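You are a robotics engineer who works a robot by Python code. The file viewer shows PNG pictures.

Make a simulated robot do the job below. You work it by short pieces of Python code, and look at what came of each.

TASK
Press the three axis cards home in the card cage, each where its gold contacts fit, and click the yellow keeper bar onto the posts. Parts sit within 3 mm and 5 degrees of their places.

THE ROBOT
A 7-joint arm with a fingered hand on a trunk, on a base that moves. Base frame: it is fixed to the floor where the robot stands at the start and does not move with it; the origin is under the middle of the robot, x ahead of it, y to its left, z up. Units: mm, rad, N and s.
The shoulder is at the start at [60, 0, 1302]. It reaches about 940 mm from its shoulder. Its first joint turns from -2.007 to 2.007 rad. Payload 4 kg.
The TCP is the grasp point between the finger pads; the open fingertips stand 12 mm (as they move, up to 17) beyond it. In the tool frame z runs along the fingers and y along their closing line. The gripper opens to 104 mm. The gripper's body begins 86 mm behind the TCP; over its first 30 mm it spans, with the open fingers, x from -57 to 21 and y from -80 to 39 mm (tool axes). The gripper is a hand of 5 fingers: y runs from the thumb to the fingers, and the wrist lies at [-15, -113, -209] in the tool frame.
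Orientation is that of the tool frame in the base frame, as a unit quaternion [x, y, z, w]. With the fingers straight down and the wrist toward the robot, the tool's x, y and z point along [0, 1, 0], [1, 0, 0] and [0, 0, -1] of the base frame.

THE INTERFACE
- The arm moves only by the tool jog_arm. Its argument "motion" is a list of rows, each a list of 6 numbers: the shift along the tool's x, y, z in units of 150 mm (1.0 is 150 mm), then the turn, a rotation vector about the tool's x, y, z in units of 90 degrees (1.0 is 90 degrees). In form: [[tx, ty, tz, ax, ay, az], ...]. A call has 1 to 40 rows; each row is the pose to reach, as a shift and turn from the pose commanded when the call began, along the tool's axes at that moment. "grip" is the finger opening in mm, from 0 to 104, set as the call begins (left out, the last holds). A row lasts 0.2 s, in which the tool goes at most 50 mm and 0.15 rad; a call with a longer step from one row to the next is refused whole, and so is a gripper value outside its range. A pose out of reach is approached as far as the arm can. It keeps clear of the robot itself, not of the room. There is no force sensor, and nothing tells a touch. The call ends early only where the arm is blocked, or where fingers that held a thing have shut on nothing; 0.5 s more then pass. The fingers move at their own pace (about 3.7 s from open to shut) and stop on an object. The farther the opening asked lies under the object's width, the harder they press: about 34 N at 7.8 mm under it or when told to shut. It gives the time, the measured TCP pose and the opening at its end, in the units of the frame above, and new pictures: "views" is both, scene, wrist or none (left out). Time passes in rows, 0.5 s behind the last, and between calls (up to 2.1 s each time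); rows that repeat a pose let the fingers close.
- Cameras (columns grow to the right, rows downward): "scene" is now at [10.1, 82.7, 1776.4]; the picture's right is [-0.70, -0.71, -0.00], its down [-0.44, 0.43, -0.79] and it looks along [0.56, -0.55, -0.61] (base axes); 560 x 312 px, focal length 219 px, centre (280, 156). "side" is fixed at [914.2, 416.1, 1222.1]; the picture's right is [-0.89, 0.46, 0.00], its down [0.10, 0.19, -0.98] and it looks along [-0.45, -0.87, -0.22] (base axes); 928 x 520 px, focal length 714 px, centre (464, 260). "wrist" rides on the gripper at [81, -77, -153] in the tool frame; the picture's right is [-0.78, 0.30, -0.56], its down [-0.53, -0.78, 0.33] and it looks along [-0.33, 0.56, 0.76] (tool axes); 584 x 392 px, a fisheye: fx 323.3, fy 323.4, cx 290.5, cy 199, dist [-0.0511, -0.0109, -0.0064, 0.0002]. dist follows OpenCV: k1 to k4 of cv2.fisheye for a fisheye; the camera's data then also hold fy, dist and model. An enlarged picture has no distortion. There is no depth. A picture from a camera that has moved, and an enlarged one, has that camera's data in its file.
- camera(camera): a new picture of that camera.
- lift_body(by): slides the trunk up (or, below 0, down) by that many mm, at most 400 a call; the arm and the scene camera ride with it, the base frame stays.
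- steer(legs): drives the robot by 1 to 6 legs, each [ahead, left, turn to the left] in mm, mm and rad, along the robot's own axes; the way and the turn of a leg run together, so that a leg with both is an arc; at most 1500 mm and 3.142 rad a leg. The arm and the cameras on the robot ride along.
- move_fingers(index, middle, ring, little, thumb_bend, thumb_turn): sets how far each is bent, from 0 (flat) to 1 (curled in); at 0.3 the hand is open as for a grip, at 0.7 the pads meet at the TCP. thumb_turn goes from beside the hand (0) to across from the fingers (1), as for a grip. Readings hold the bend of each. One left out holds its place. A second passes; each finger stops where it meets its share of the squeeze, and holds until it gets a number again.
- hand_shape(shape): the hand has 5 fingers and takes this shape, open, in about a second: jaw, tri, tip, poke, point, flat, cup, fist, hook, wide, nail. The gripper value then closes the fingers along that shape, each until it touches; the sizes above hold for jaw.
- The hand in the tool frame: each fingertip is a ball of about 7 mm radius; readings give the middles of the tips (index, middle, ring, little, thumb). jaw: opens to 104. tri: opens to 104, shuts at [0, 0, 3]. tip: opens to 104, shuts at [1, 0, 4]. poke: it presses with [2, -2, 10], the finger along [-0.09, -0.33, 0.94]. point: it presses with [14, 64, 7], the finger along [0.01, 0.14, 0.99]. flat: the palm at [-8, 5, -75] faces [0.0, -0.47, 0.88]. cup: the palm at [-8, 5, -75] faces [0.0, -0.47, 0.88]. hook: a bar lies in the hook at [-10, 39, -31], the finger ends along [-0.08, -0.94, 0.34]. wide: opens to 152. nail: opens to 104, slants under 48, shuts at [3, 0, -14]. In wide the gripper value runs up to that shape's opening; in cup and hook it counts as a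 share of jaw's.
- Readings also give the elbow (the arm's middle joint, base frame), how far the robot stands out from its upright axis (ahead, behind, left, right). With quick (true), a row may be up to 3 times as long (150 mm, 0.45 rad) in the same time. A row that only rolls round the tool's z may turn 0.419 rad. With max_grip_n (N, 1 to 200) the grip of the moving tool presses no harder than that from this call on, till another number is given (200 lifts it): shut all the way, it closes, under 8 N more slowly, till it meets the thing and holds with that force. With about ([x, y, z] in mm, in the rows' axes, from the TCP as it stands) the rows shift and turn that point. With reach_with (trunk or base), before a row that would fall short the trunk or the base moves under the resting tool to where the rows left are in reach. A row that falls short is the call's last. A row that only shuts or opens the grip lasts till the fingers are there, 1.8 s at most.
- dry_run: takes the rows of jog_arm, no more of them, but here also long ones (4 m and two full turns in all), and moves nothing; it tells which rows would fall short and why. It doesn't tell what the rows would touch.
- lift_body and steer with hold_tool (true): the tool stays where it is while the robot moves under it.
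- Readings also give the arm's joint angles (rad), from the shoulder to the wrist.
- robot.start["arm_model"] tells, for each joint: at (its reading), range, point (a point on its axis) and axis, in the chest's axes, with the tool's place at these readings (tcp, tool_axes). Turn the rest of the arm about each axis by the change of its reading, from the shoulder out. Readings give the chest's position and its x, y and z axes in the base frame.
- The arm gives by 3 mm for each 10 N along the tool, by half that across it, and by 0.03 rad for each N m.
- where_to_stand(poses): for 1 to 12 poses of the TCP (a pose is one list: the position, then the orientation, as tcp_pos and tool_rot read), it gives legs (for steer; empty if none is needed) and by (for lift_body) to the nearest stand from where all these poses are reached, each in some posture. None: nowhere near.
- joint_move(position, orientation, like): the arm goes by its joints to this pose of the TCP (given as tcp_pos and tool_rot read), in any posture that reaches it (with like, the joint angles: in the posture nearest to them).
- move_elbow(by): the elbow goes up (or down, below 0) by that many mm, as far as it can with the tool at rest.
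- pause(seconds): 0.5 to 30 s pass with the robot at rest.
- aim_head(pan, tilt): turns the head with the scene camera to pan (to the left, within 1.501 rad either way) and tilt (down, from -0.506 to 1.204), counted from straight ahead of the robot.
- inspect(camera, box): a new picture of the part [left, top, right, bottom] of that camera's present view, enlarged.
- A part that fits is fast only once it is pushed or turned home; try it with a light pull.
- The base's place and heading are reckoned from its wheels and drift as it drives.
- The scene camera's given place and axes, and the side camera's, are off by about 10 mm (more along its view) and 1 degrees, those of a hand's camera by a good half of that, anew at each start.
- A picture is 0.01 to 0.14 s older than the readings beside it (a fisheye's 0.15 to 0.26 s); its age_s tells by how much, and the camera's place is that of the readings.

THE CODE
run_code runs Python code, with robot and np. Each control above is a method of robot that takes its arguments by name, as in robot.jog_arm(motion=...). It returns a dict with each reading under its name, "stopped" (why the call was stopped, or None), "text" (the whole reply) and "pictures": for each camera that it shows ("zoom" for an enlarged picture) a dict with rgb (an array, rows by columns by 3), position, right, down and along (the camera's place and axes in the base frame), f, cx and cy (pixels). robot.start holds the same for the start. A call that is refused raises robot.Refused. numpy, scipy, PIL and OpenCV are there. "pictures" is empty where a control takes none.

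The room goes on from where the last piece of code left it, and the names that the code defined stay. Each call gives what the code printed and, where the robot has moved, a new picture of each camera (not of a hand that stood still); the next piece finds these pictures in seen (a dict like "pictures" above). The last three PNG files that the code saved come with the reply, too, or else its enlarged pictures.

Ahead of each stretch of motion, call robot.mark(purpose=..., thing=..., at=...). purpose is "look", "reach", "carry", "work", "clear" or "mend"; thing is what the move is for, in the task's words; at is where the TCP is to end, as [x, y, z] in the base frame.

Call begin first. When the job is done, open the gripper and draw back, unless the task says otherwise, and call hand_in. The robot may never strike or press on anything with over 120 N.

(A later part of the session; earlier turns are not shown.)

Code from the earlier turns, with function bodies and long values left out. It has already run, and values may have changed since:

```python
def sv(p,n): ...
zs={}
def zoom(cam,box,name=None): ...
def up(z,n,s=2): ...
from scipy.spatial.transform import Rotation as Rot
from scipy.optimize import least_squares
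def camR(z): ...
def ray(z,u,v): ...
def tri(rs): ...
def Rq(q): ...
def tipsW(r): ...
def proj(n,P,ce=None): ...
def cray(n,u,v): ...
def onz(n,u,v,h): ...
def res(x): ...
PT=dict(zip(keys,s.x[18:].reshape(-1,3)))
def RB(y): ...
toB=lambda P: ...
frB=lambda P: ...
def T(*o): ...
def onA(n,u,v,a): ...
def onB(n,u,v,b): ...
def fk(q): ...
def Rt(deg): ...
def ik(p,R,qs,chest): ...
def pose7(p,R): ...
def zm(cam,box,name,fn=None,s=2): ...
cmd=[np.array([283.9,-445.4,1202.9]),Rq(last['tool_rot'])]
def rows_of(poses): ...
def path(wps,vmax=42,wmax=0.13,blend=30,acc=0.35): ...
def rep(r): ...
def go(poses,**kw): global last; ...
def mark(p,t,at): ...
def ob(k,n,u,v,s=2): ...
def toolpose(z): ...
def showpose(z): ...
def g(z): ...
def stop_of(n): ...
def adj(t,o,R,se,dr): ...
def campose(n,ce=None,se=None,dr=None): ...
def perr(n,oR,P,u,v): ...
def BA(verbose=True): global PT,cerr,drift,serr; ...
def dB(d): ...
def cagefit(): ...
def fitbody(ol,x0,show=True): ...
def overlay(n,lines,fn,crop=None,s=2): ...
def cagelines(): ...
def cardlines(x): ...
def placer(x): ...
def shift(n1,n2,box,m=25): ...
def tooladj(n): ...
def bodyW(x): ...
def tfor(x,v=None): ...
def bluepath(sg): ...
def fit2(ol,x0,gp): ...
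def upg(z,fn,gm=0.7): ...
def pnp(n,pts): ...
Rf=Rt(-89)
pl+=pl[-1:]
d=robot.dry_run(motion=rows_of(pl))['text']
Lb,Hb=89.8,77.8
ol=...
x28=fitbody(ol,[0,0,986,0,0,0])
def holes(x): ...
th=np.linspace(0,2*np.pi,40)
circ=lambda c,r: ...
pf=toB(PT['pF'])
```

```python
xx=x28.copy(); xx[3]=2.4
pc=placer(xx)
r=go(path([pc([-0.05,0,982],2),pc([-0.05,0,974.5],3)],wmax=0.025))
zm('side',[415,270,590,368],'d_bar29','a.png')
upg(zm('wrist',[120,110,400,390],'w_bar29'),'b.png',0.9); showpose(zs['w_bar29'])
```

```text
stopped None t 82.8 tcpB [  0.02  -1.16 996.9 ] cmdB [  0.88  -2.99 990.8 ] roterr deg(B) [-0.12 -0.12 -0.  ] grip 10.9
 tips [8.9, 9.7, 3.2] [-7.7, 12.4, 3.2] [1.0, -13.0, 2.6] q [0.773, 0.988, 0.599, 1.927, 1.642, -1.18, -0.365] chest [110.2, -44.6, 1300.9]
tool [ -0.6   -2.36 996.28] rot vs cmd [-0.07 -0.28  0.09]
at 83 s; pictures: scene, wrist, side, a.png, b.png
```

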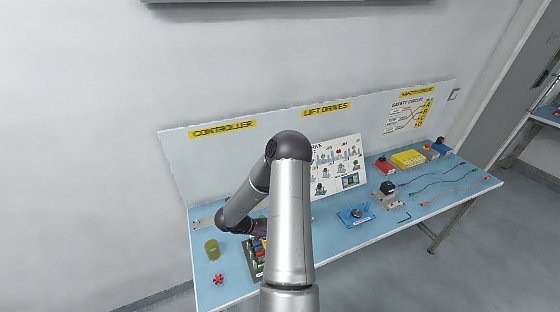

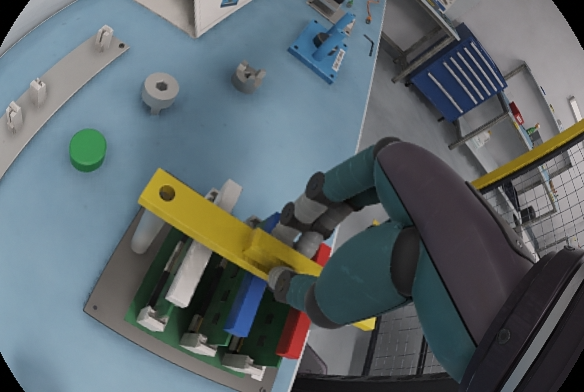

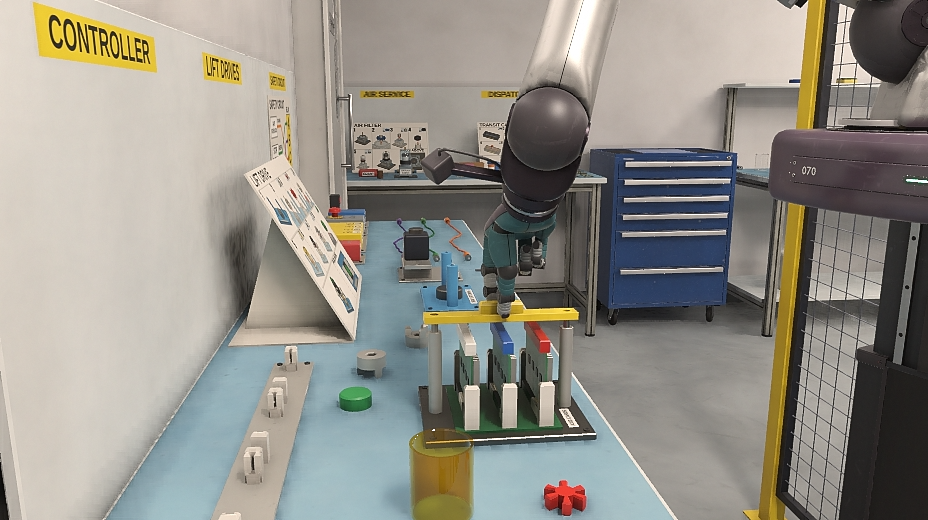

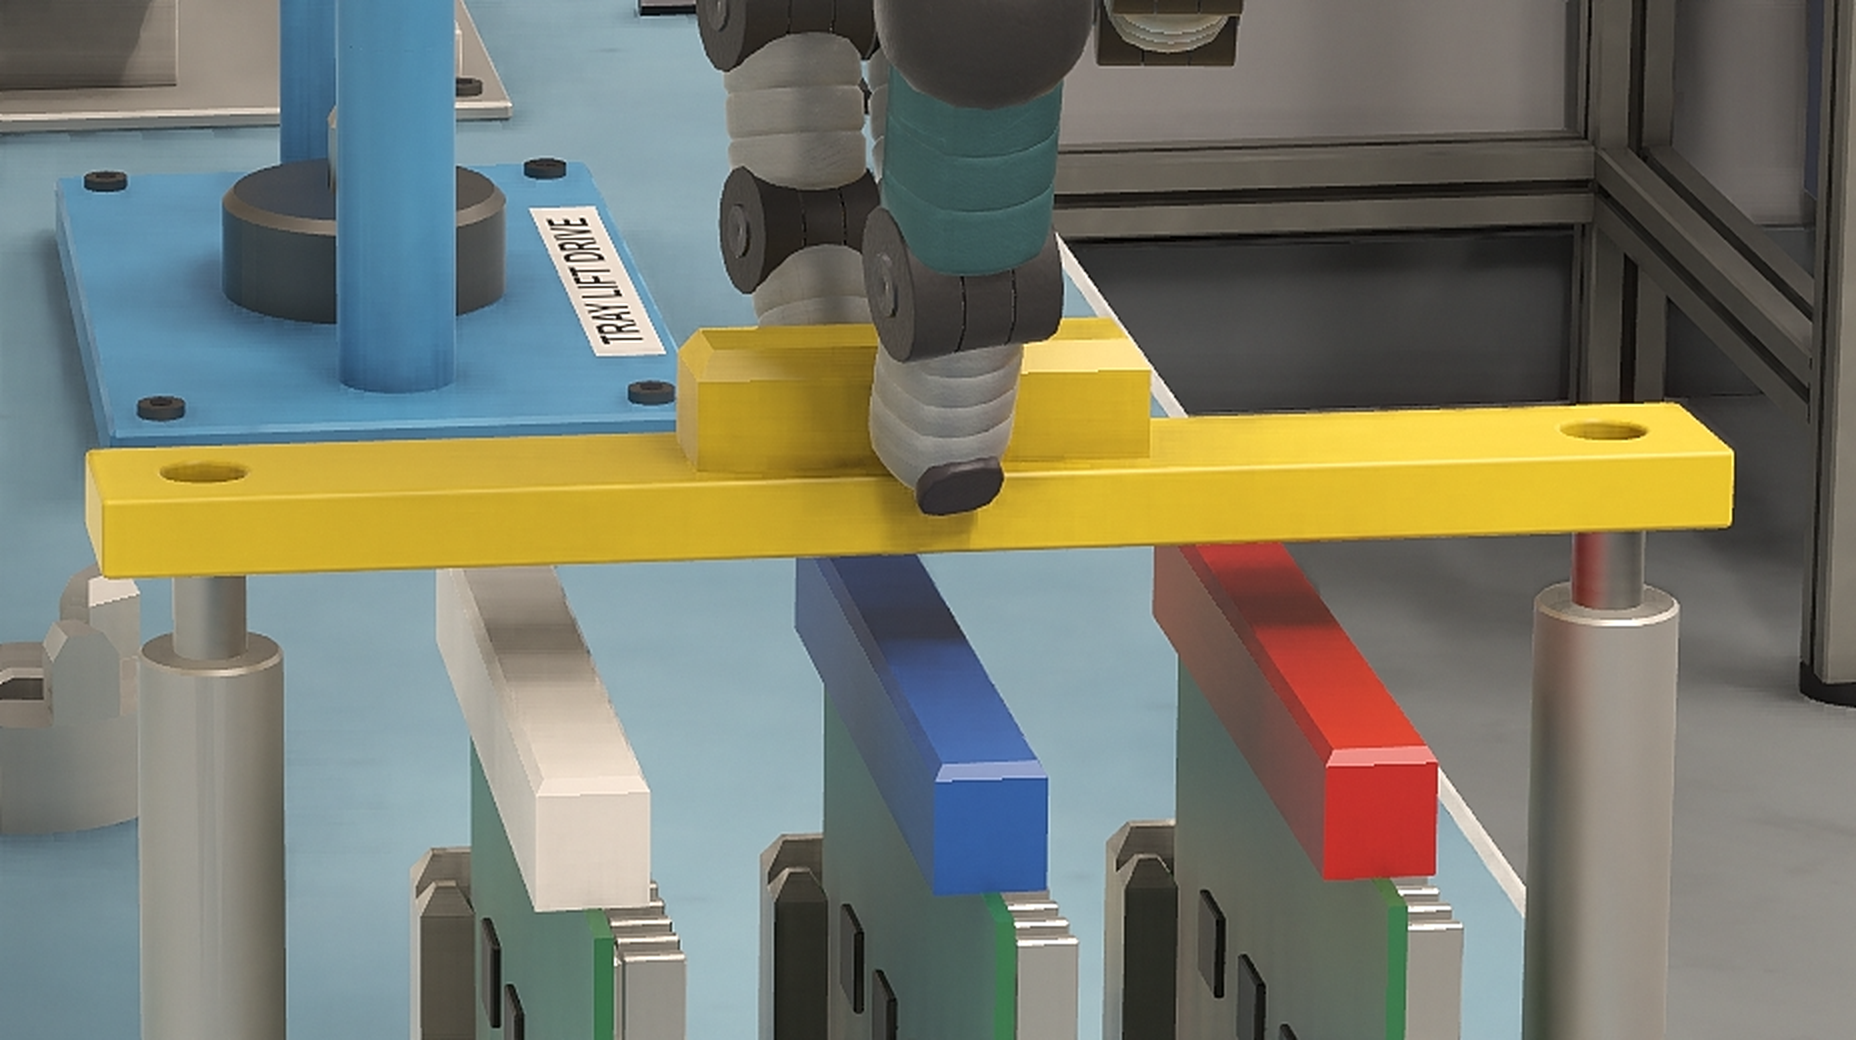

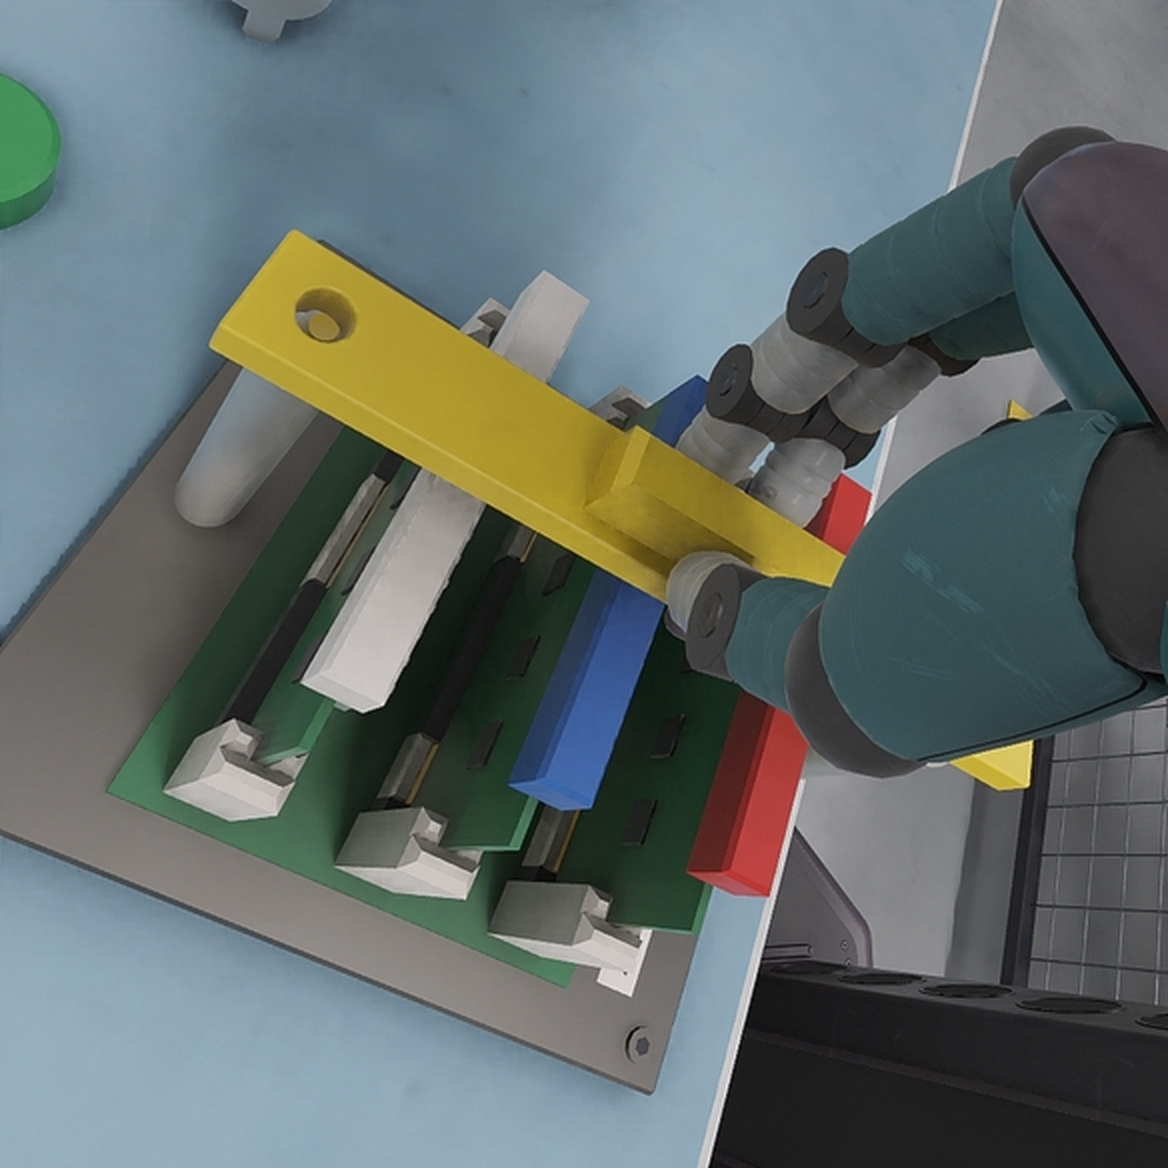

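```python
upg(zm('wrist',[75,155,245,325],'w_bar29a'),'a.png',0.9)
upg(zm('wrist',[240,265,385,392],'w_bar29b'),'b.png',0.9)
upg(zm('wrist',[135,165,195,225],'w_bar29z'),'c.png',0.8)
```

```text
at 83 s; pictures: a.png, b.png, c.png
```

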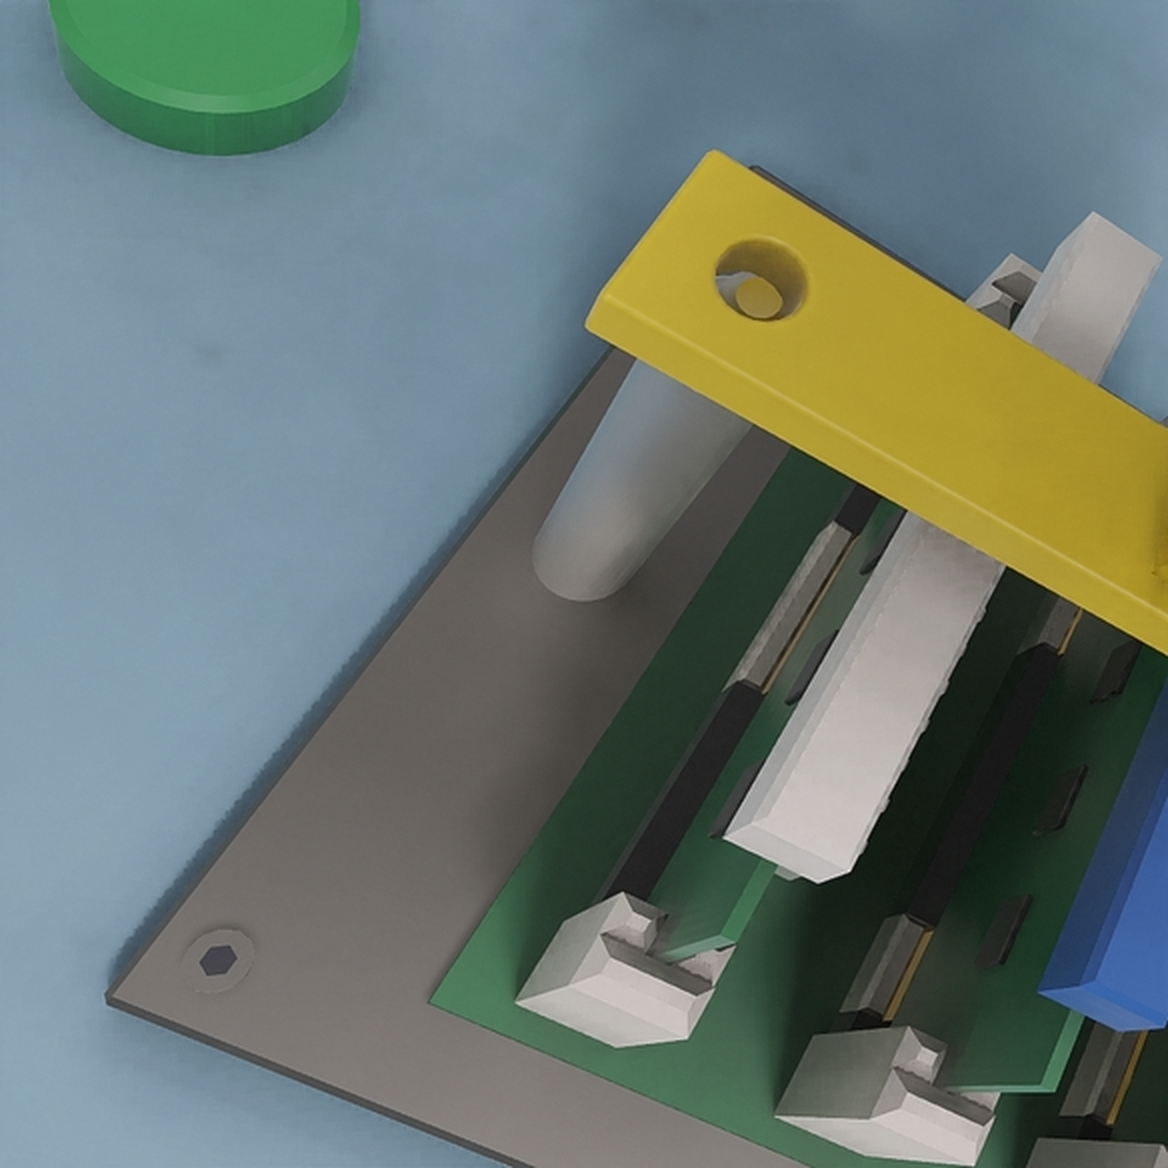

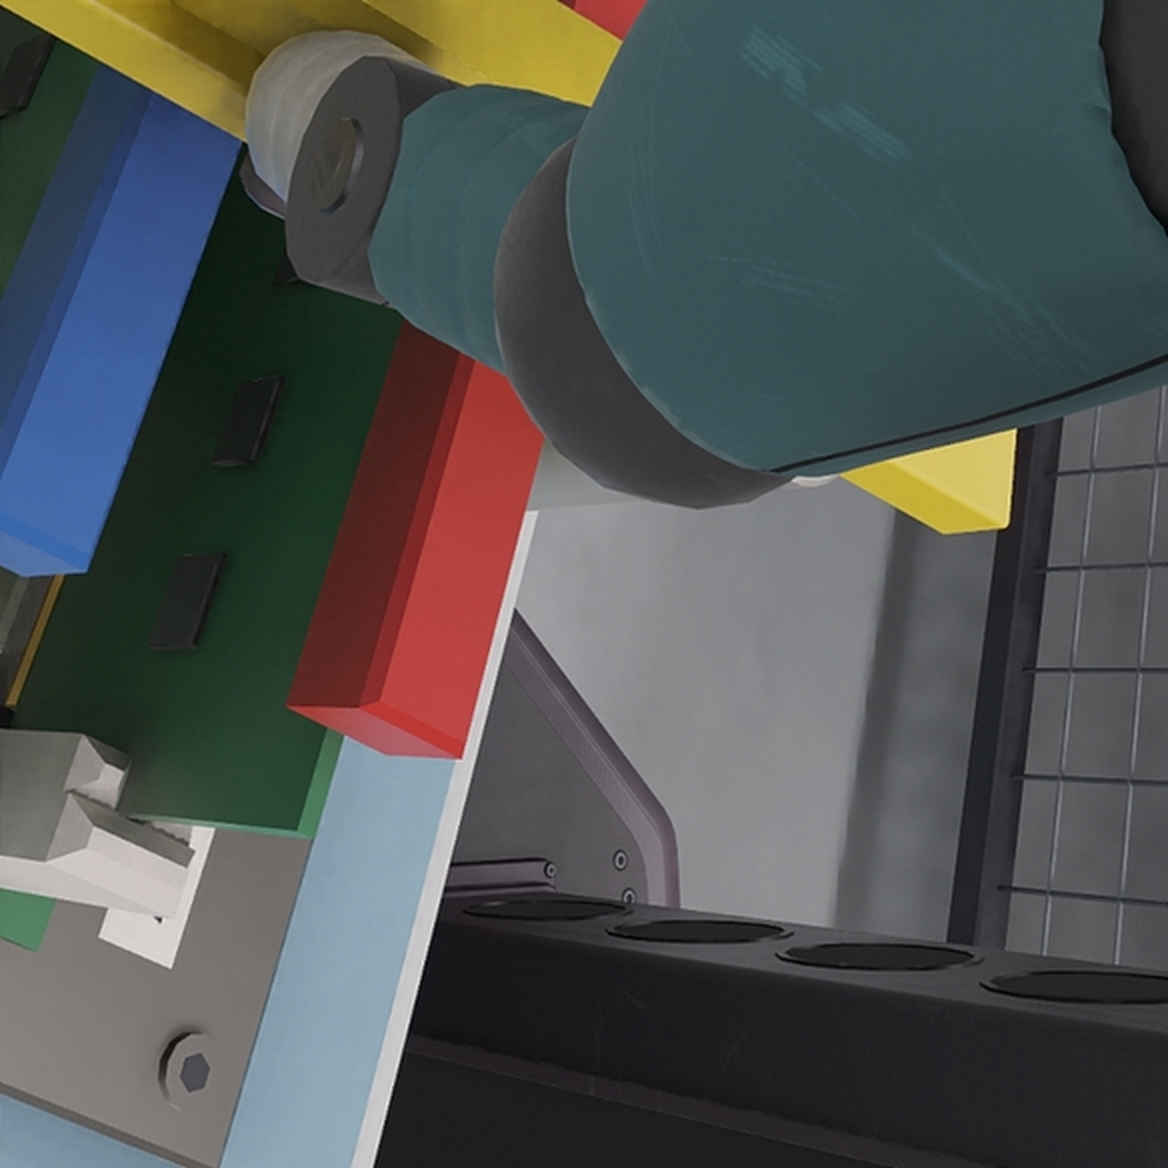

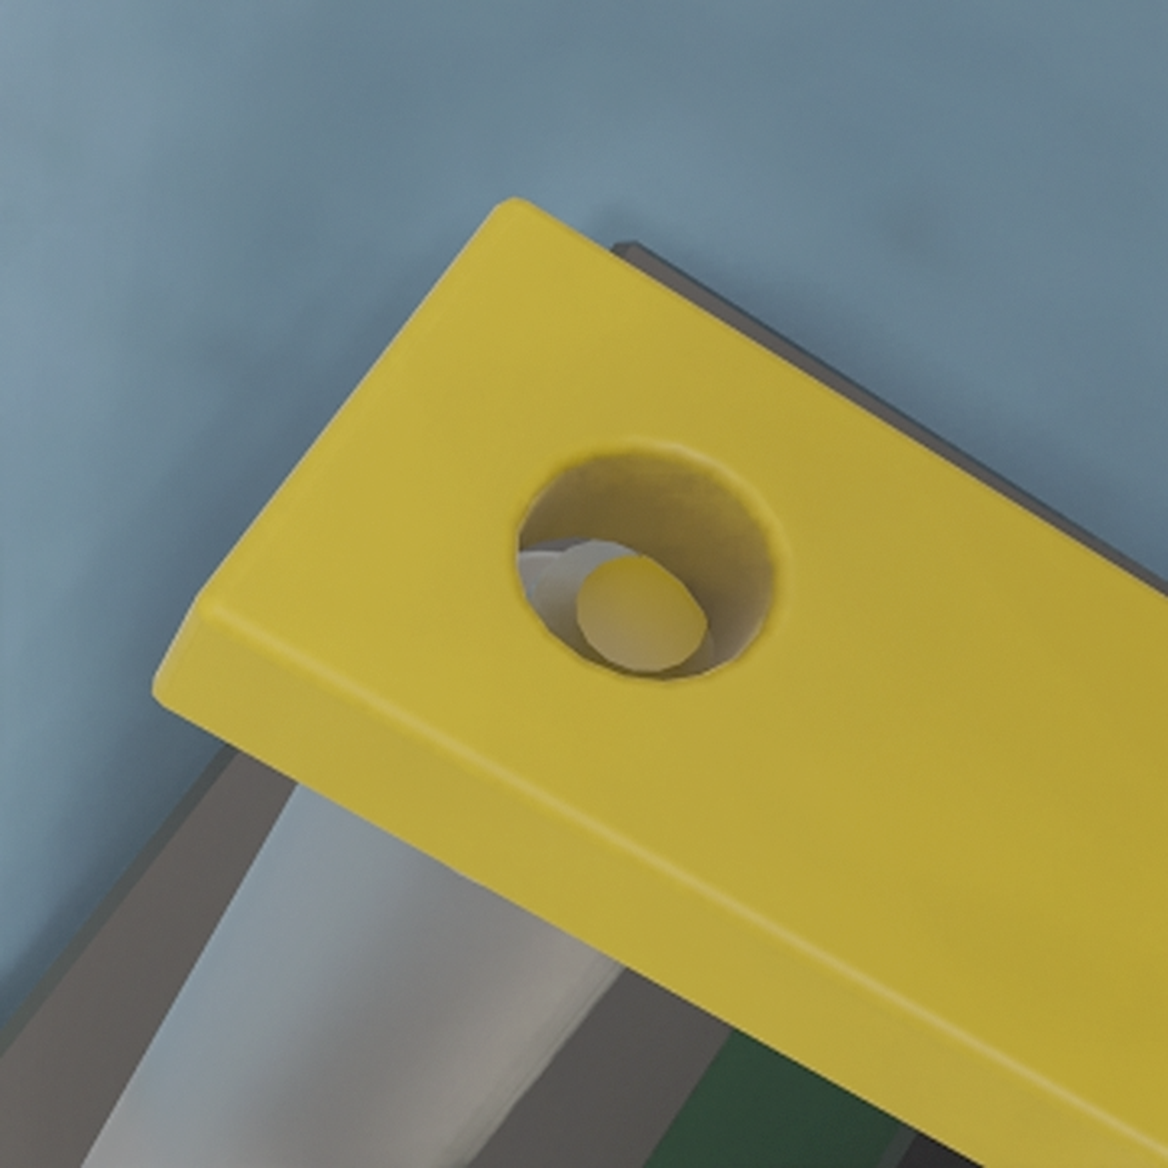

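```python
pnp('w_bar29a',[('cFL',217,961),('w_bar29b','cNL',195,1073),('w_bar29z','pF',641,612),('hw',723,837),('hb',1038,992),('w_bar29b','hr',287,706)])
Wb=10.75
ol=[('w_bar29z',650,563,(Hb,0,8)),('w_bar29z',513,193,(Lb,-Wb,7.8)),('w_bar29z',197,603,(Lb,Wb,7.8)),('w_bar29z',149,696,(Lb,Wb,0)),('w_bar29b',1010,529,(-Lb,Wb,7.8)),('w_bar29b',942,535,(-Lb,Wb,0)),
('d_bar29',204,471,(Hb,0,8)),('d_bar29',1605,430,(-Hb,0,8)),('d_bar29',86,451,(Lb,-Wb,7.8)),('d_bar29',103,499,(Lb,Wb,7.8)),('d_bar29',104,579,(Lb,Wb,0)),('d_bar29',1733,527,(-Lb,Wb,0)),('d_bar29',1734,449,(-Lb,Wb,7.8)),('d_bar29',1679,402,(-Lb,-Wb,7.8))]
x29=fitbody(ol,[0,0,980,0,0,0]); xw,xs=fit2(ol,x29,[0,0,14]); print(holes(x29))
```

```text
pnp [ 0.02  1.1  -0.08  0.02  0.01 -0.05] [0.18 0.09 0.12 0.01 0.15 0.14] actual-cmd [-1.98  1.75  5.41]
pose (bench) [  0.68   0.87 979.99   0.96  -0.62   1.45] res [0.05 0.28 0.31 0.32 0.1  0.94 0.16 0.27 0.09 0.53 0.49 0.32 0.74 0.3 ]
wrist [  0.72   1.2  980.07   2.22  -1.17   1.65] 
side  [  0.59   0.96 980.07   1.28  -0.62   1.65] 
res [0.1  0.33 0.25 0.36 0.29 0.5  0.27 0.22 0.11 0.52 0.49 0.52 0.57 0.21 0.16]
(array([ 78.45,   2.83, 980.85]), array([-77.09,  -1.08, 979.13]))
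at 83 s; pictures: none, as the robot has not moved
```

```python
mark('mend','yellow keeper bar',pc([0,0,981])[0])
pl=path([pc([-0.05,0,981.3],3.5)]); pl+=pl[-1:]*2
r=go(pl)
zm('side',[415,270,590,368],'d_bar30','a.png')
upg(zm('wrist',[75,155,245,325],'w_bar30a'),'b.png',0.9)
upg(zm('wrist',[240,265,385,392],'w_bar30b'),'c.png',0.9)
zm('wrist',[135,165,195,225],'w_bar30z');
```

```text
stopped None t 84.0 tcpB [ -0.56  -1.6  998.2 ] cmdB [  0.88  -2.99 997.6 ] roterr deg(B) [-0.03  0.01 -0.12] grip 10.9
 tips [8.9, 9.7, 3.2] [-7.7, 12.4, 3.2] [1.0, -13.0, 2.6] q [0.777, 0.981, 0.602, 1.932, 1.649, -1.178, -0.37] chest [111.2, -45.3, 1300.7]
at 84 s; pictures: scene, wrist, side, a.png, b.png, c.png
```

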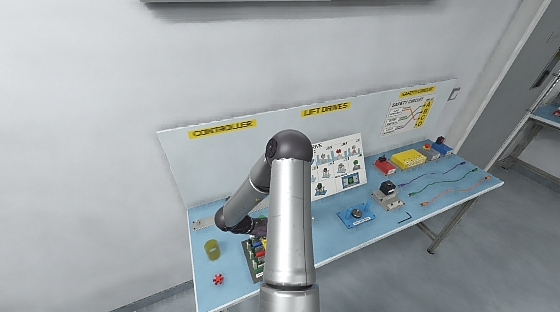

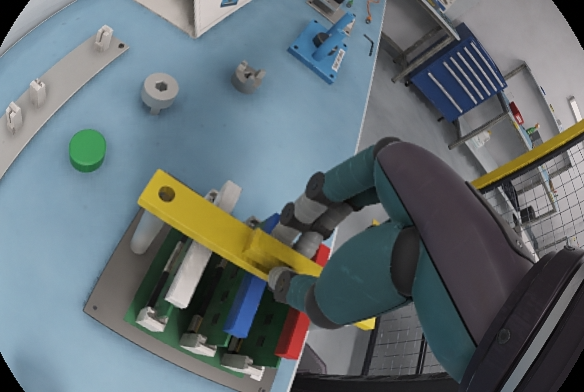

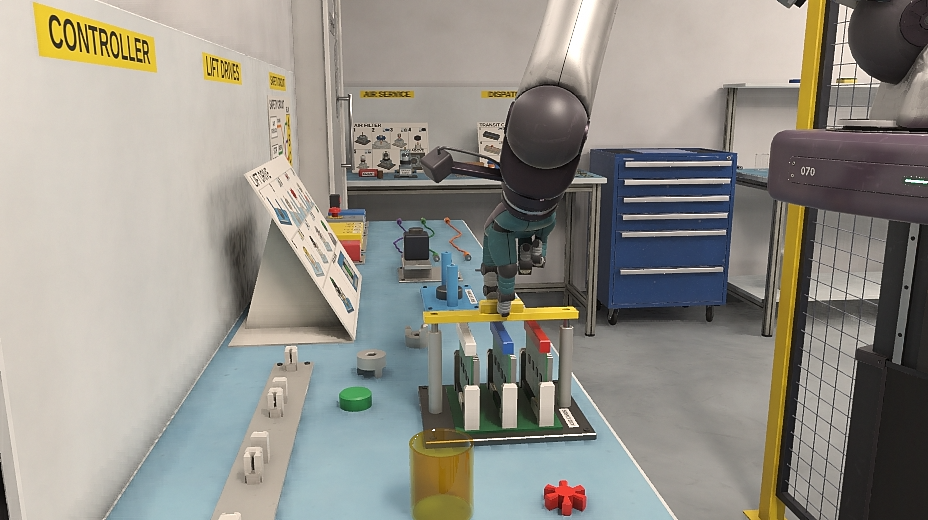

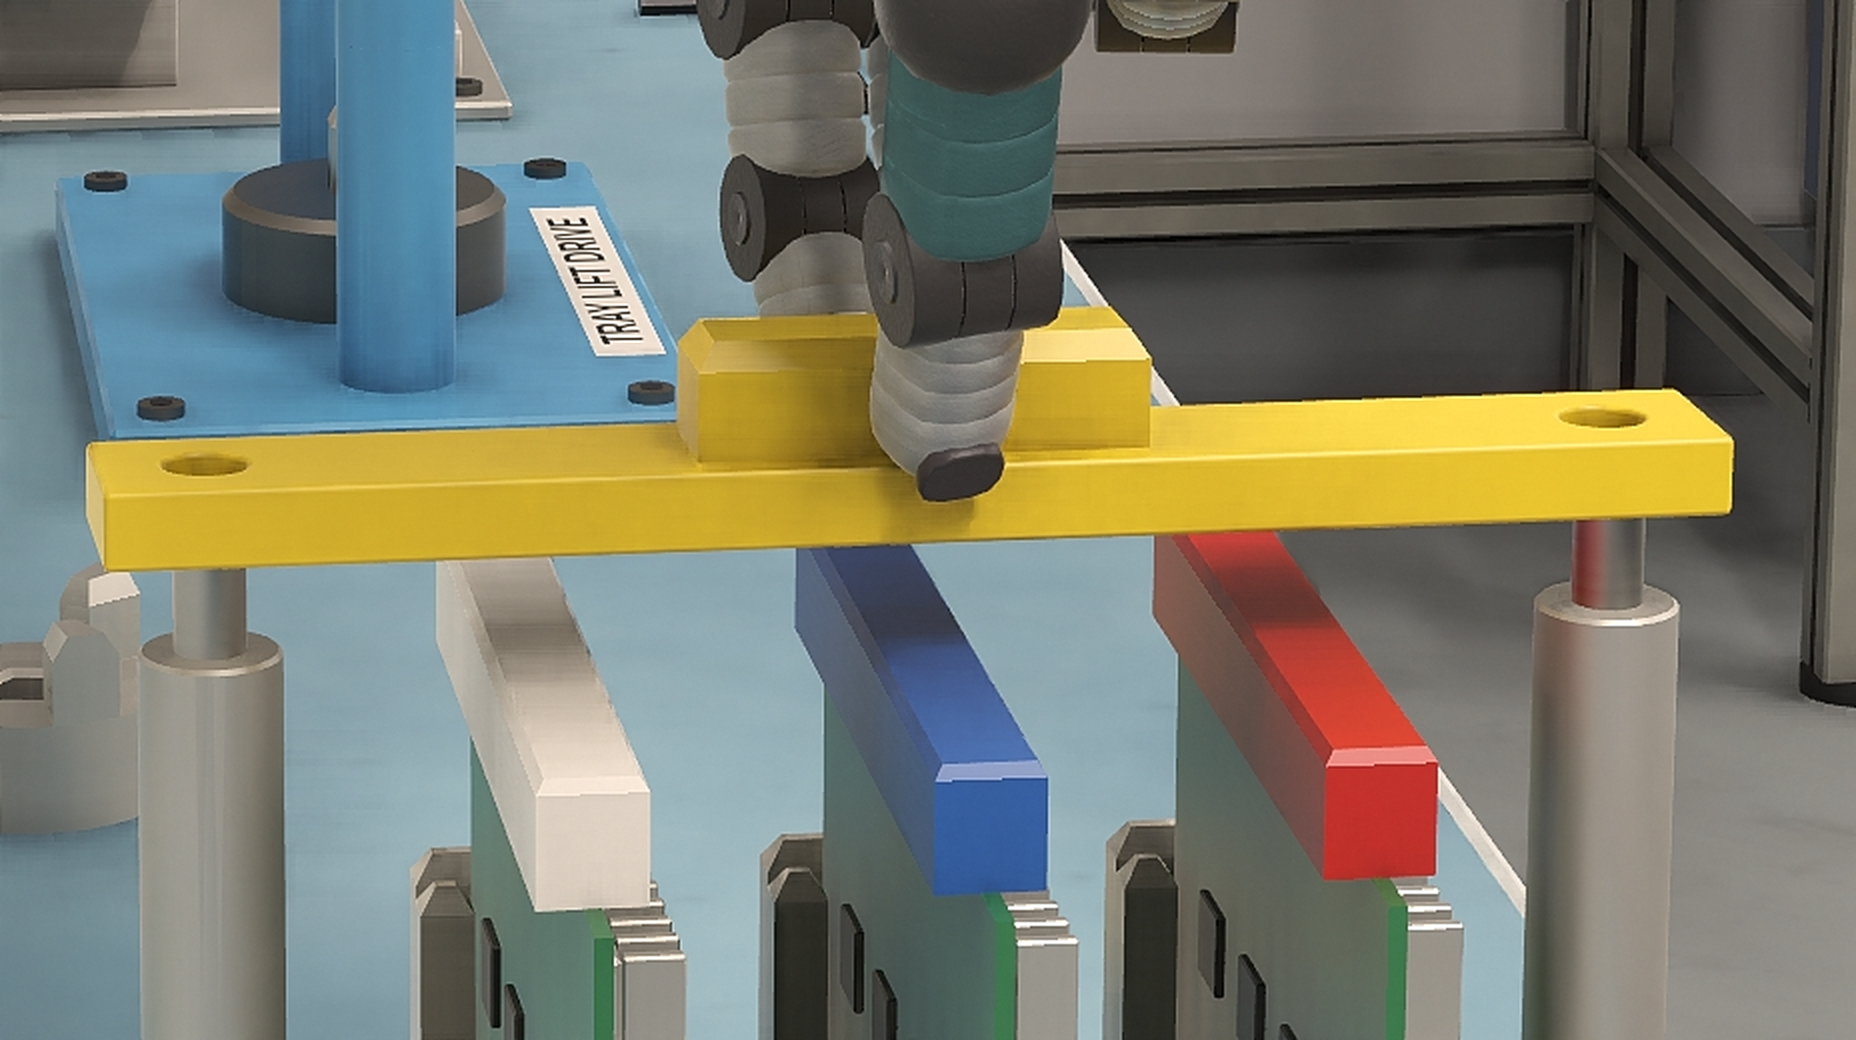

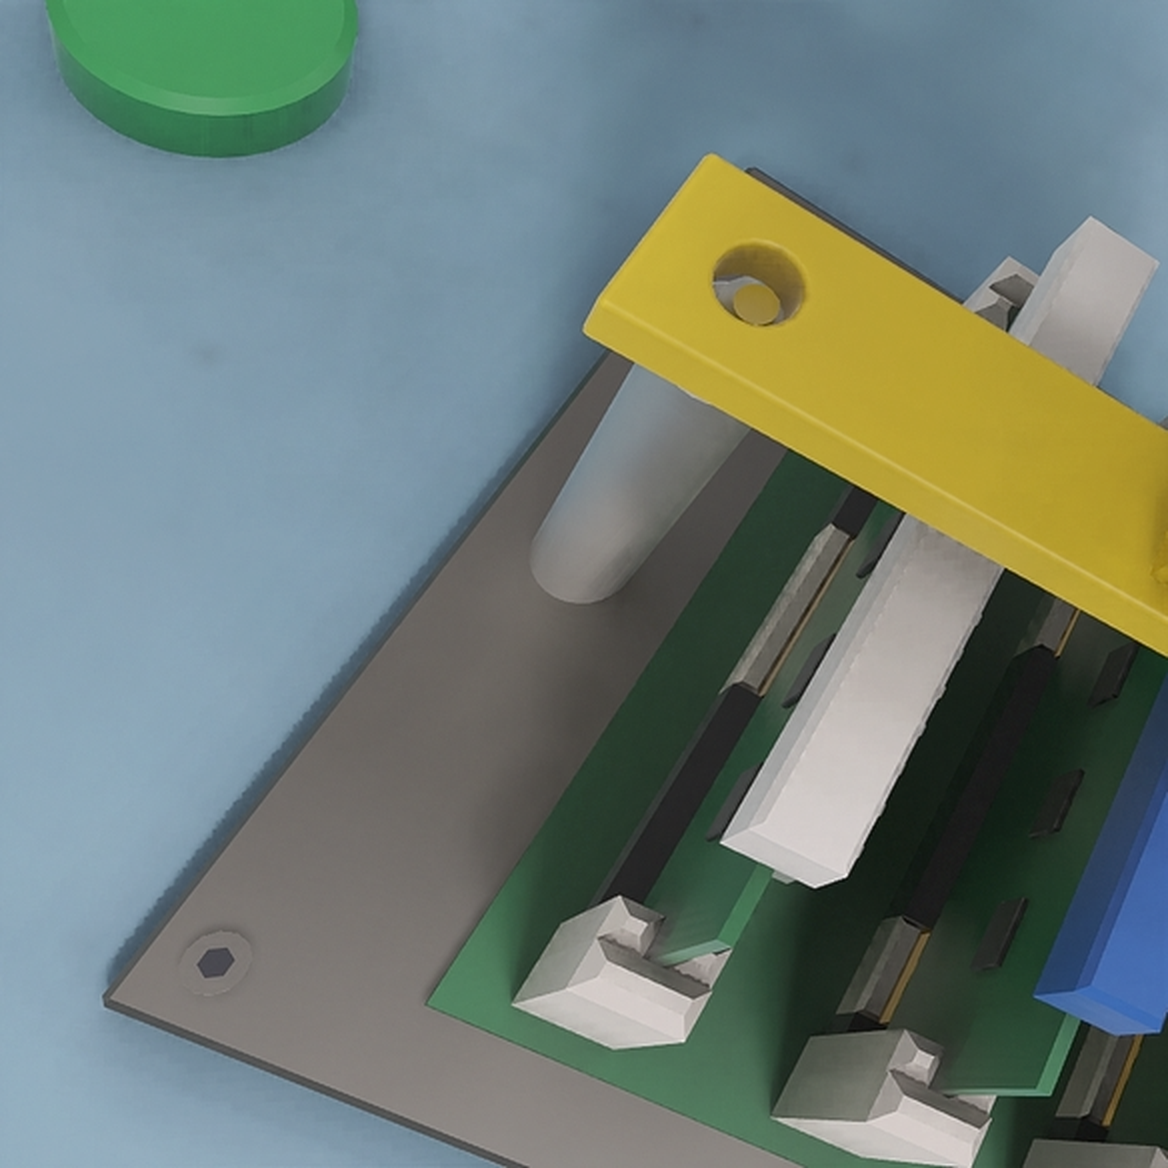

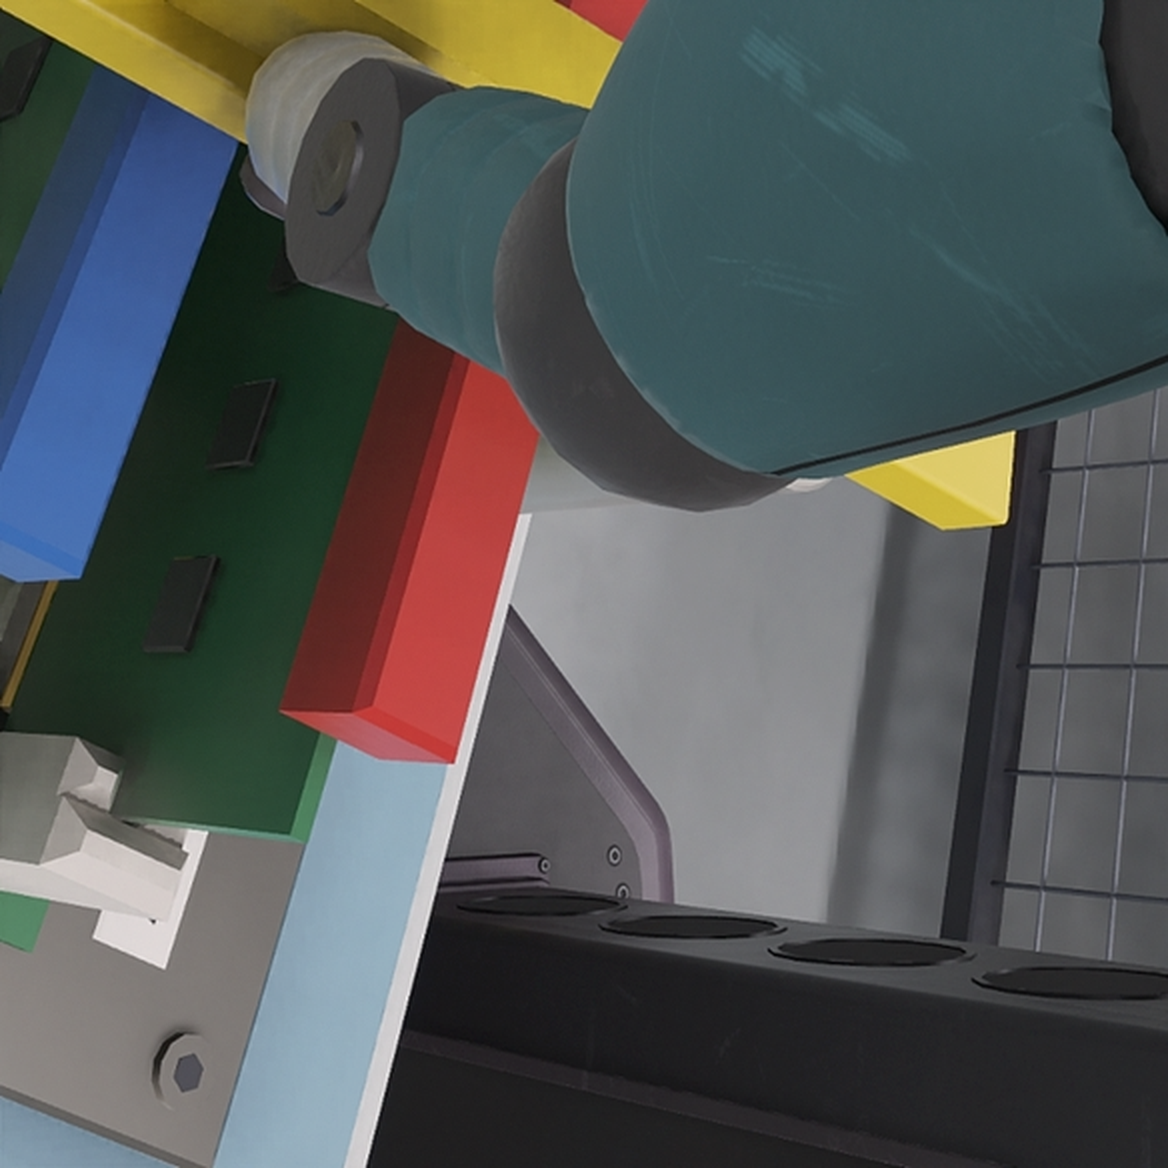

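```python
pnp('w_bar30a',[('cFL',215,963),('w_bar30b','cNL',188,1073),('pF',756,303),('hw',719,842),('hb',1032,997),('w_bar30b','hr',280,711)])
sc={'hF':lambda L,W,H:(Hb,0,H),'hN':lambda L,W,H:(-Hb,0,H),'FRt':lambda L,W,H:(L,-W,H-.15),'FLt':lambda L,W,H:(L,W,H-.15),'FLb':lambda L,W,H:(L,W,.15),'NLt':lambda L,W,H:(-L,W,H-.15),'NLb':lambda L,W,H:(-L,W,.15),'NRt':lambda L,W,H:(-L,-W,H-.15)}
def barfit(ol):
    def res(x):
        R=Rot.from_rotvec(np.radians(x[3:6])).as_matrix()
        return np.concatenate([perr(n,campose(n),frB(x[:3]+R@np.array(sc[m](*x[6:]),float)),u/2,v/2) for n,u,v,m in ol])
    s=least_squares(res,[0,0,980,0,0,0,90,11,8.5]); print(s.x,np.linalg.norm(s.fun.reshape(-1,3),axis=1),holes(s.x[:6])); return s.x[:6]
barfit([('w_bar29z',650,563,'hF'),('w_bar29z',513,193,'FRt'),('w_bar29z',197,603,'FLt'),('w_bar29z',149,696,'FLb'),('w_bar29b',1010,529,'NLt'),('w_bar29b',942,535,'NLb'),
('d_bar29',204,471,'hF'),('d_bar29',1605,430,'hN'),('d_bar29',86,451,'FRt'),('d_bar29',103,499,'FLt'),('d_bar29',104,579,'FLb'),('d_bar29',1733,527,'NLb'),('d_bar29',1734,449,'NLt'),('d_bar29',1679,402,'NRt')])
x30=barfit([('w_bar30a',759,283,'hF'),('w_bar30a',709,151,'FRt'),('w_bar30a',600,295,'FLt'),('w_bar30a',582,330,'FLb'),('w_bar30b',1008,524,'NLt'),('w_bar30b',943,530,'NLb'),
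('d_bar30',205,464,'hF'),('d_bar30',1603,417,'hN'),('d_bar30',86,443,'FRt'),('d_bar30',105,492,'FLt'),('d_bar30',106,572,'FLb'),('d_bar30',1732,513,'NLb'),('d_bar30',1733,437,'NLt'),('d_bar30',1677,389,'NRt')])
```

```text
pnp [ 0.51  2.12 -1.15  0.04 -0.   -0.03] [0.18 0.09 0.26 0.03 0.13 0.11] actual-cmd [-1.85  1.19 -0.33]
[  0.75   1.2  979.19   1.75  -0.55   1.35  89.56  10.57   9.07] [0.13 0.13 0.1  0.07 0.26 0.38 0.1  0.26 0.25 0.17 0.1  0.29 0.24 0.17] (array([ 78.53,   3.02, 979.96]), array([-77.02,  -0.62, 978.42]))
[  0.75   0.65 980.25   1.22  -0.42   1.59  89.56  10.41   9.01] [0.16 0.13 0.19 0.09 0.48 0.37 0.17 0.2  0.18 0.18 0.16 0.44 0.25 0.18] (array([ 78.52,   2.8 , 980.84]), array([-77.01,  -1.5 , 979.66]))
at 84 s; pictures: none, as the robot has not moved
```

```python
xx=x30.copy(); xx[3]=0.6; xx[5]-=0.08
pc=placer(xx)
mark('carry','yellow keeper bar',pc([0,0,967.5])[0])
r=go([pc([-0.05,0,z]) for z in (980.5,980.3,979.5,978.5,977.5,976.5,976.0)])
zm('side',[415,270,590,368],'d_bar31','a.png')
upg(zm('wrist',[75,155,245,325],'w_bar31a'),'b.png',0.9); showpose(zs['w_bar31a'])
upg(zm('wrist',[240,265,385,392],'w_bar31b'),'c.png',0.9)
```

```text
stopped None t 85.7 tcpB [ -1.19  -0.23 994.4 ] cmdB [  0.11  -3.46 993.38] roterr deg(B) [ 0.17 -0.17 -0.14] grip 10.6
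 tips [8.9, 9.7, 3.2] [-7.7, 12.4, 3.2] [0.8, -14.4, 3.5] q [0.761, 0.998, 0.595, 1.909, 1.667, -1.197, -0.36] chest [111.1, -45.3, 1300.8]
tool [ -1.99  -2.09 994.05] rot vs cmd [ 0.11 -0.22 -0.12]
at 86 s; pictures: scene, wrist, side, a.png, b.png, c.png
```

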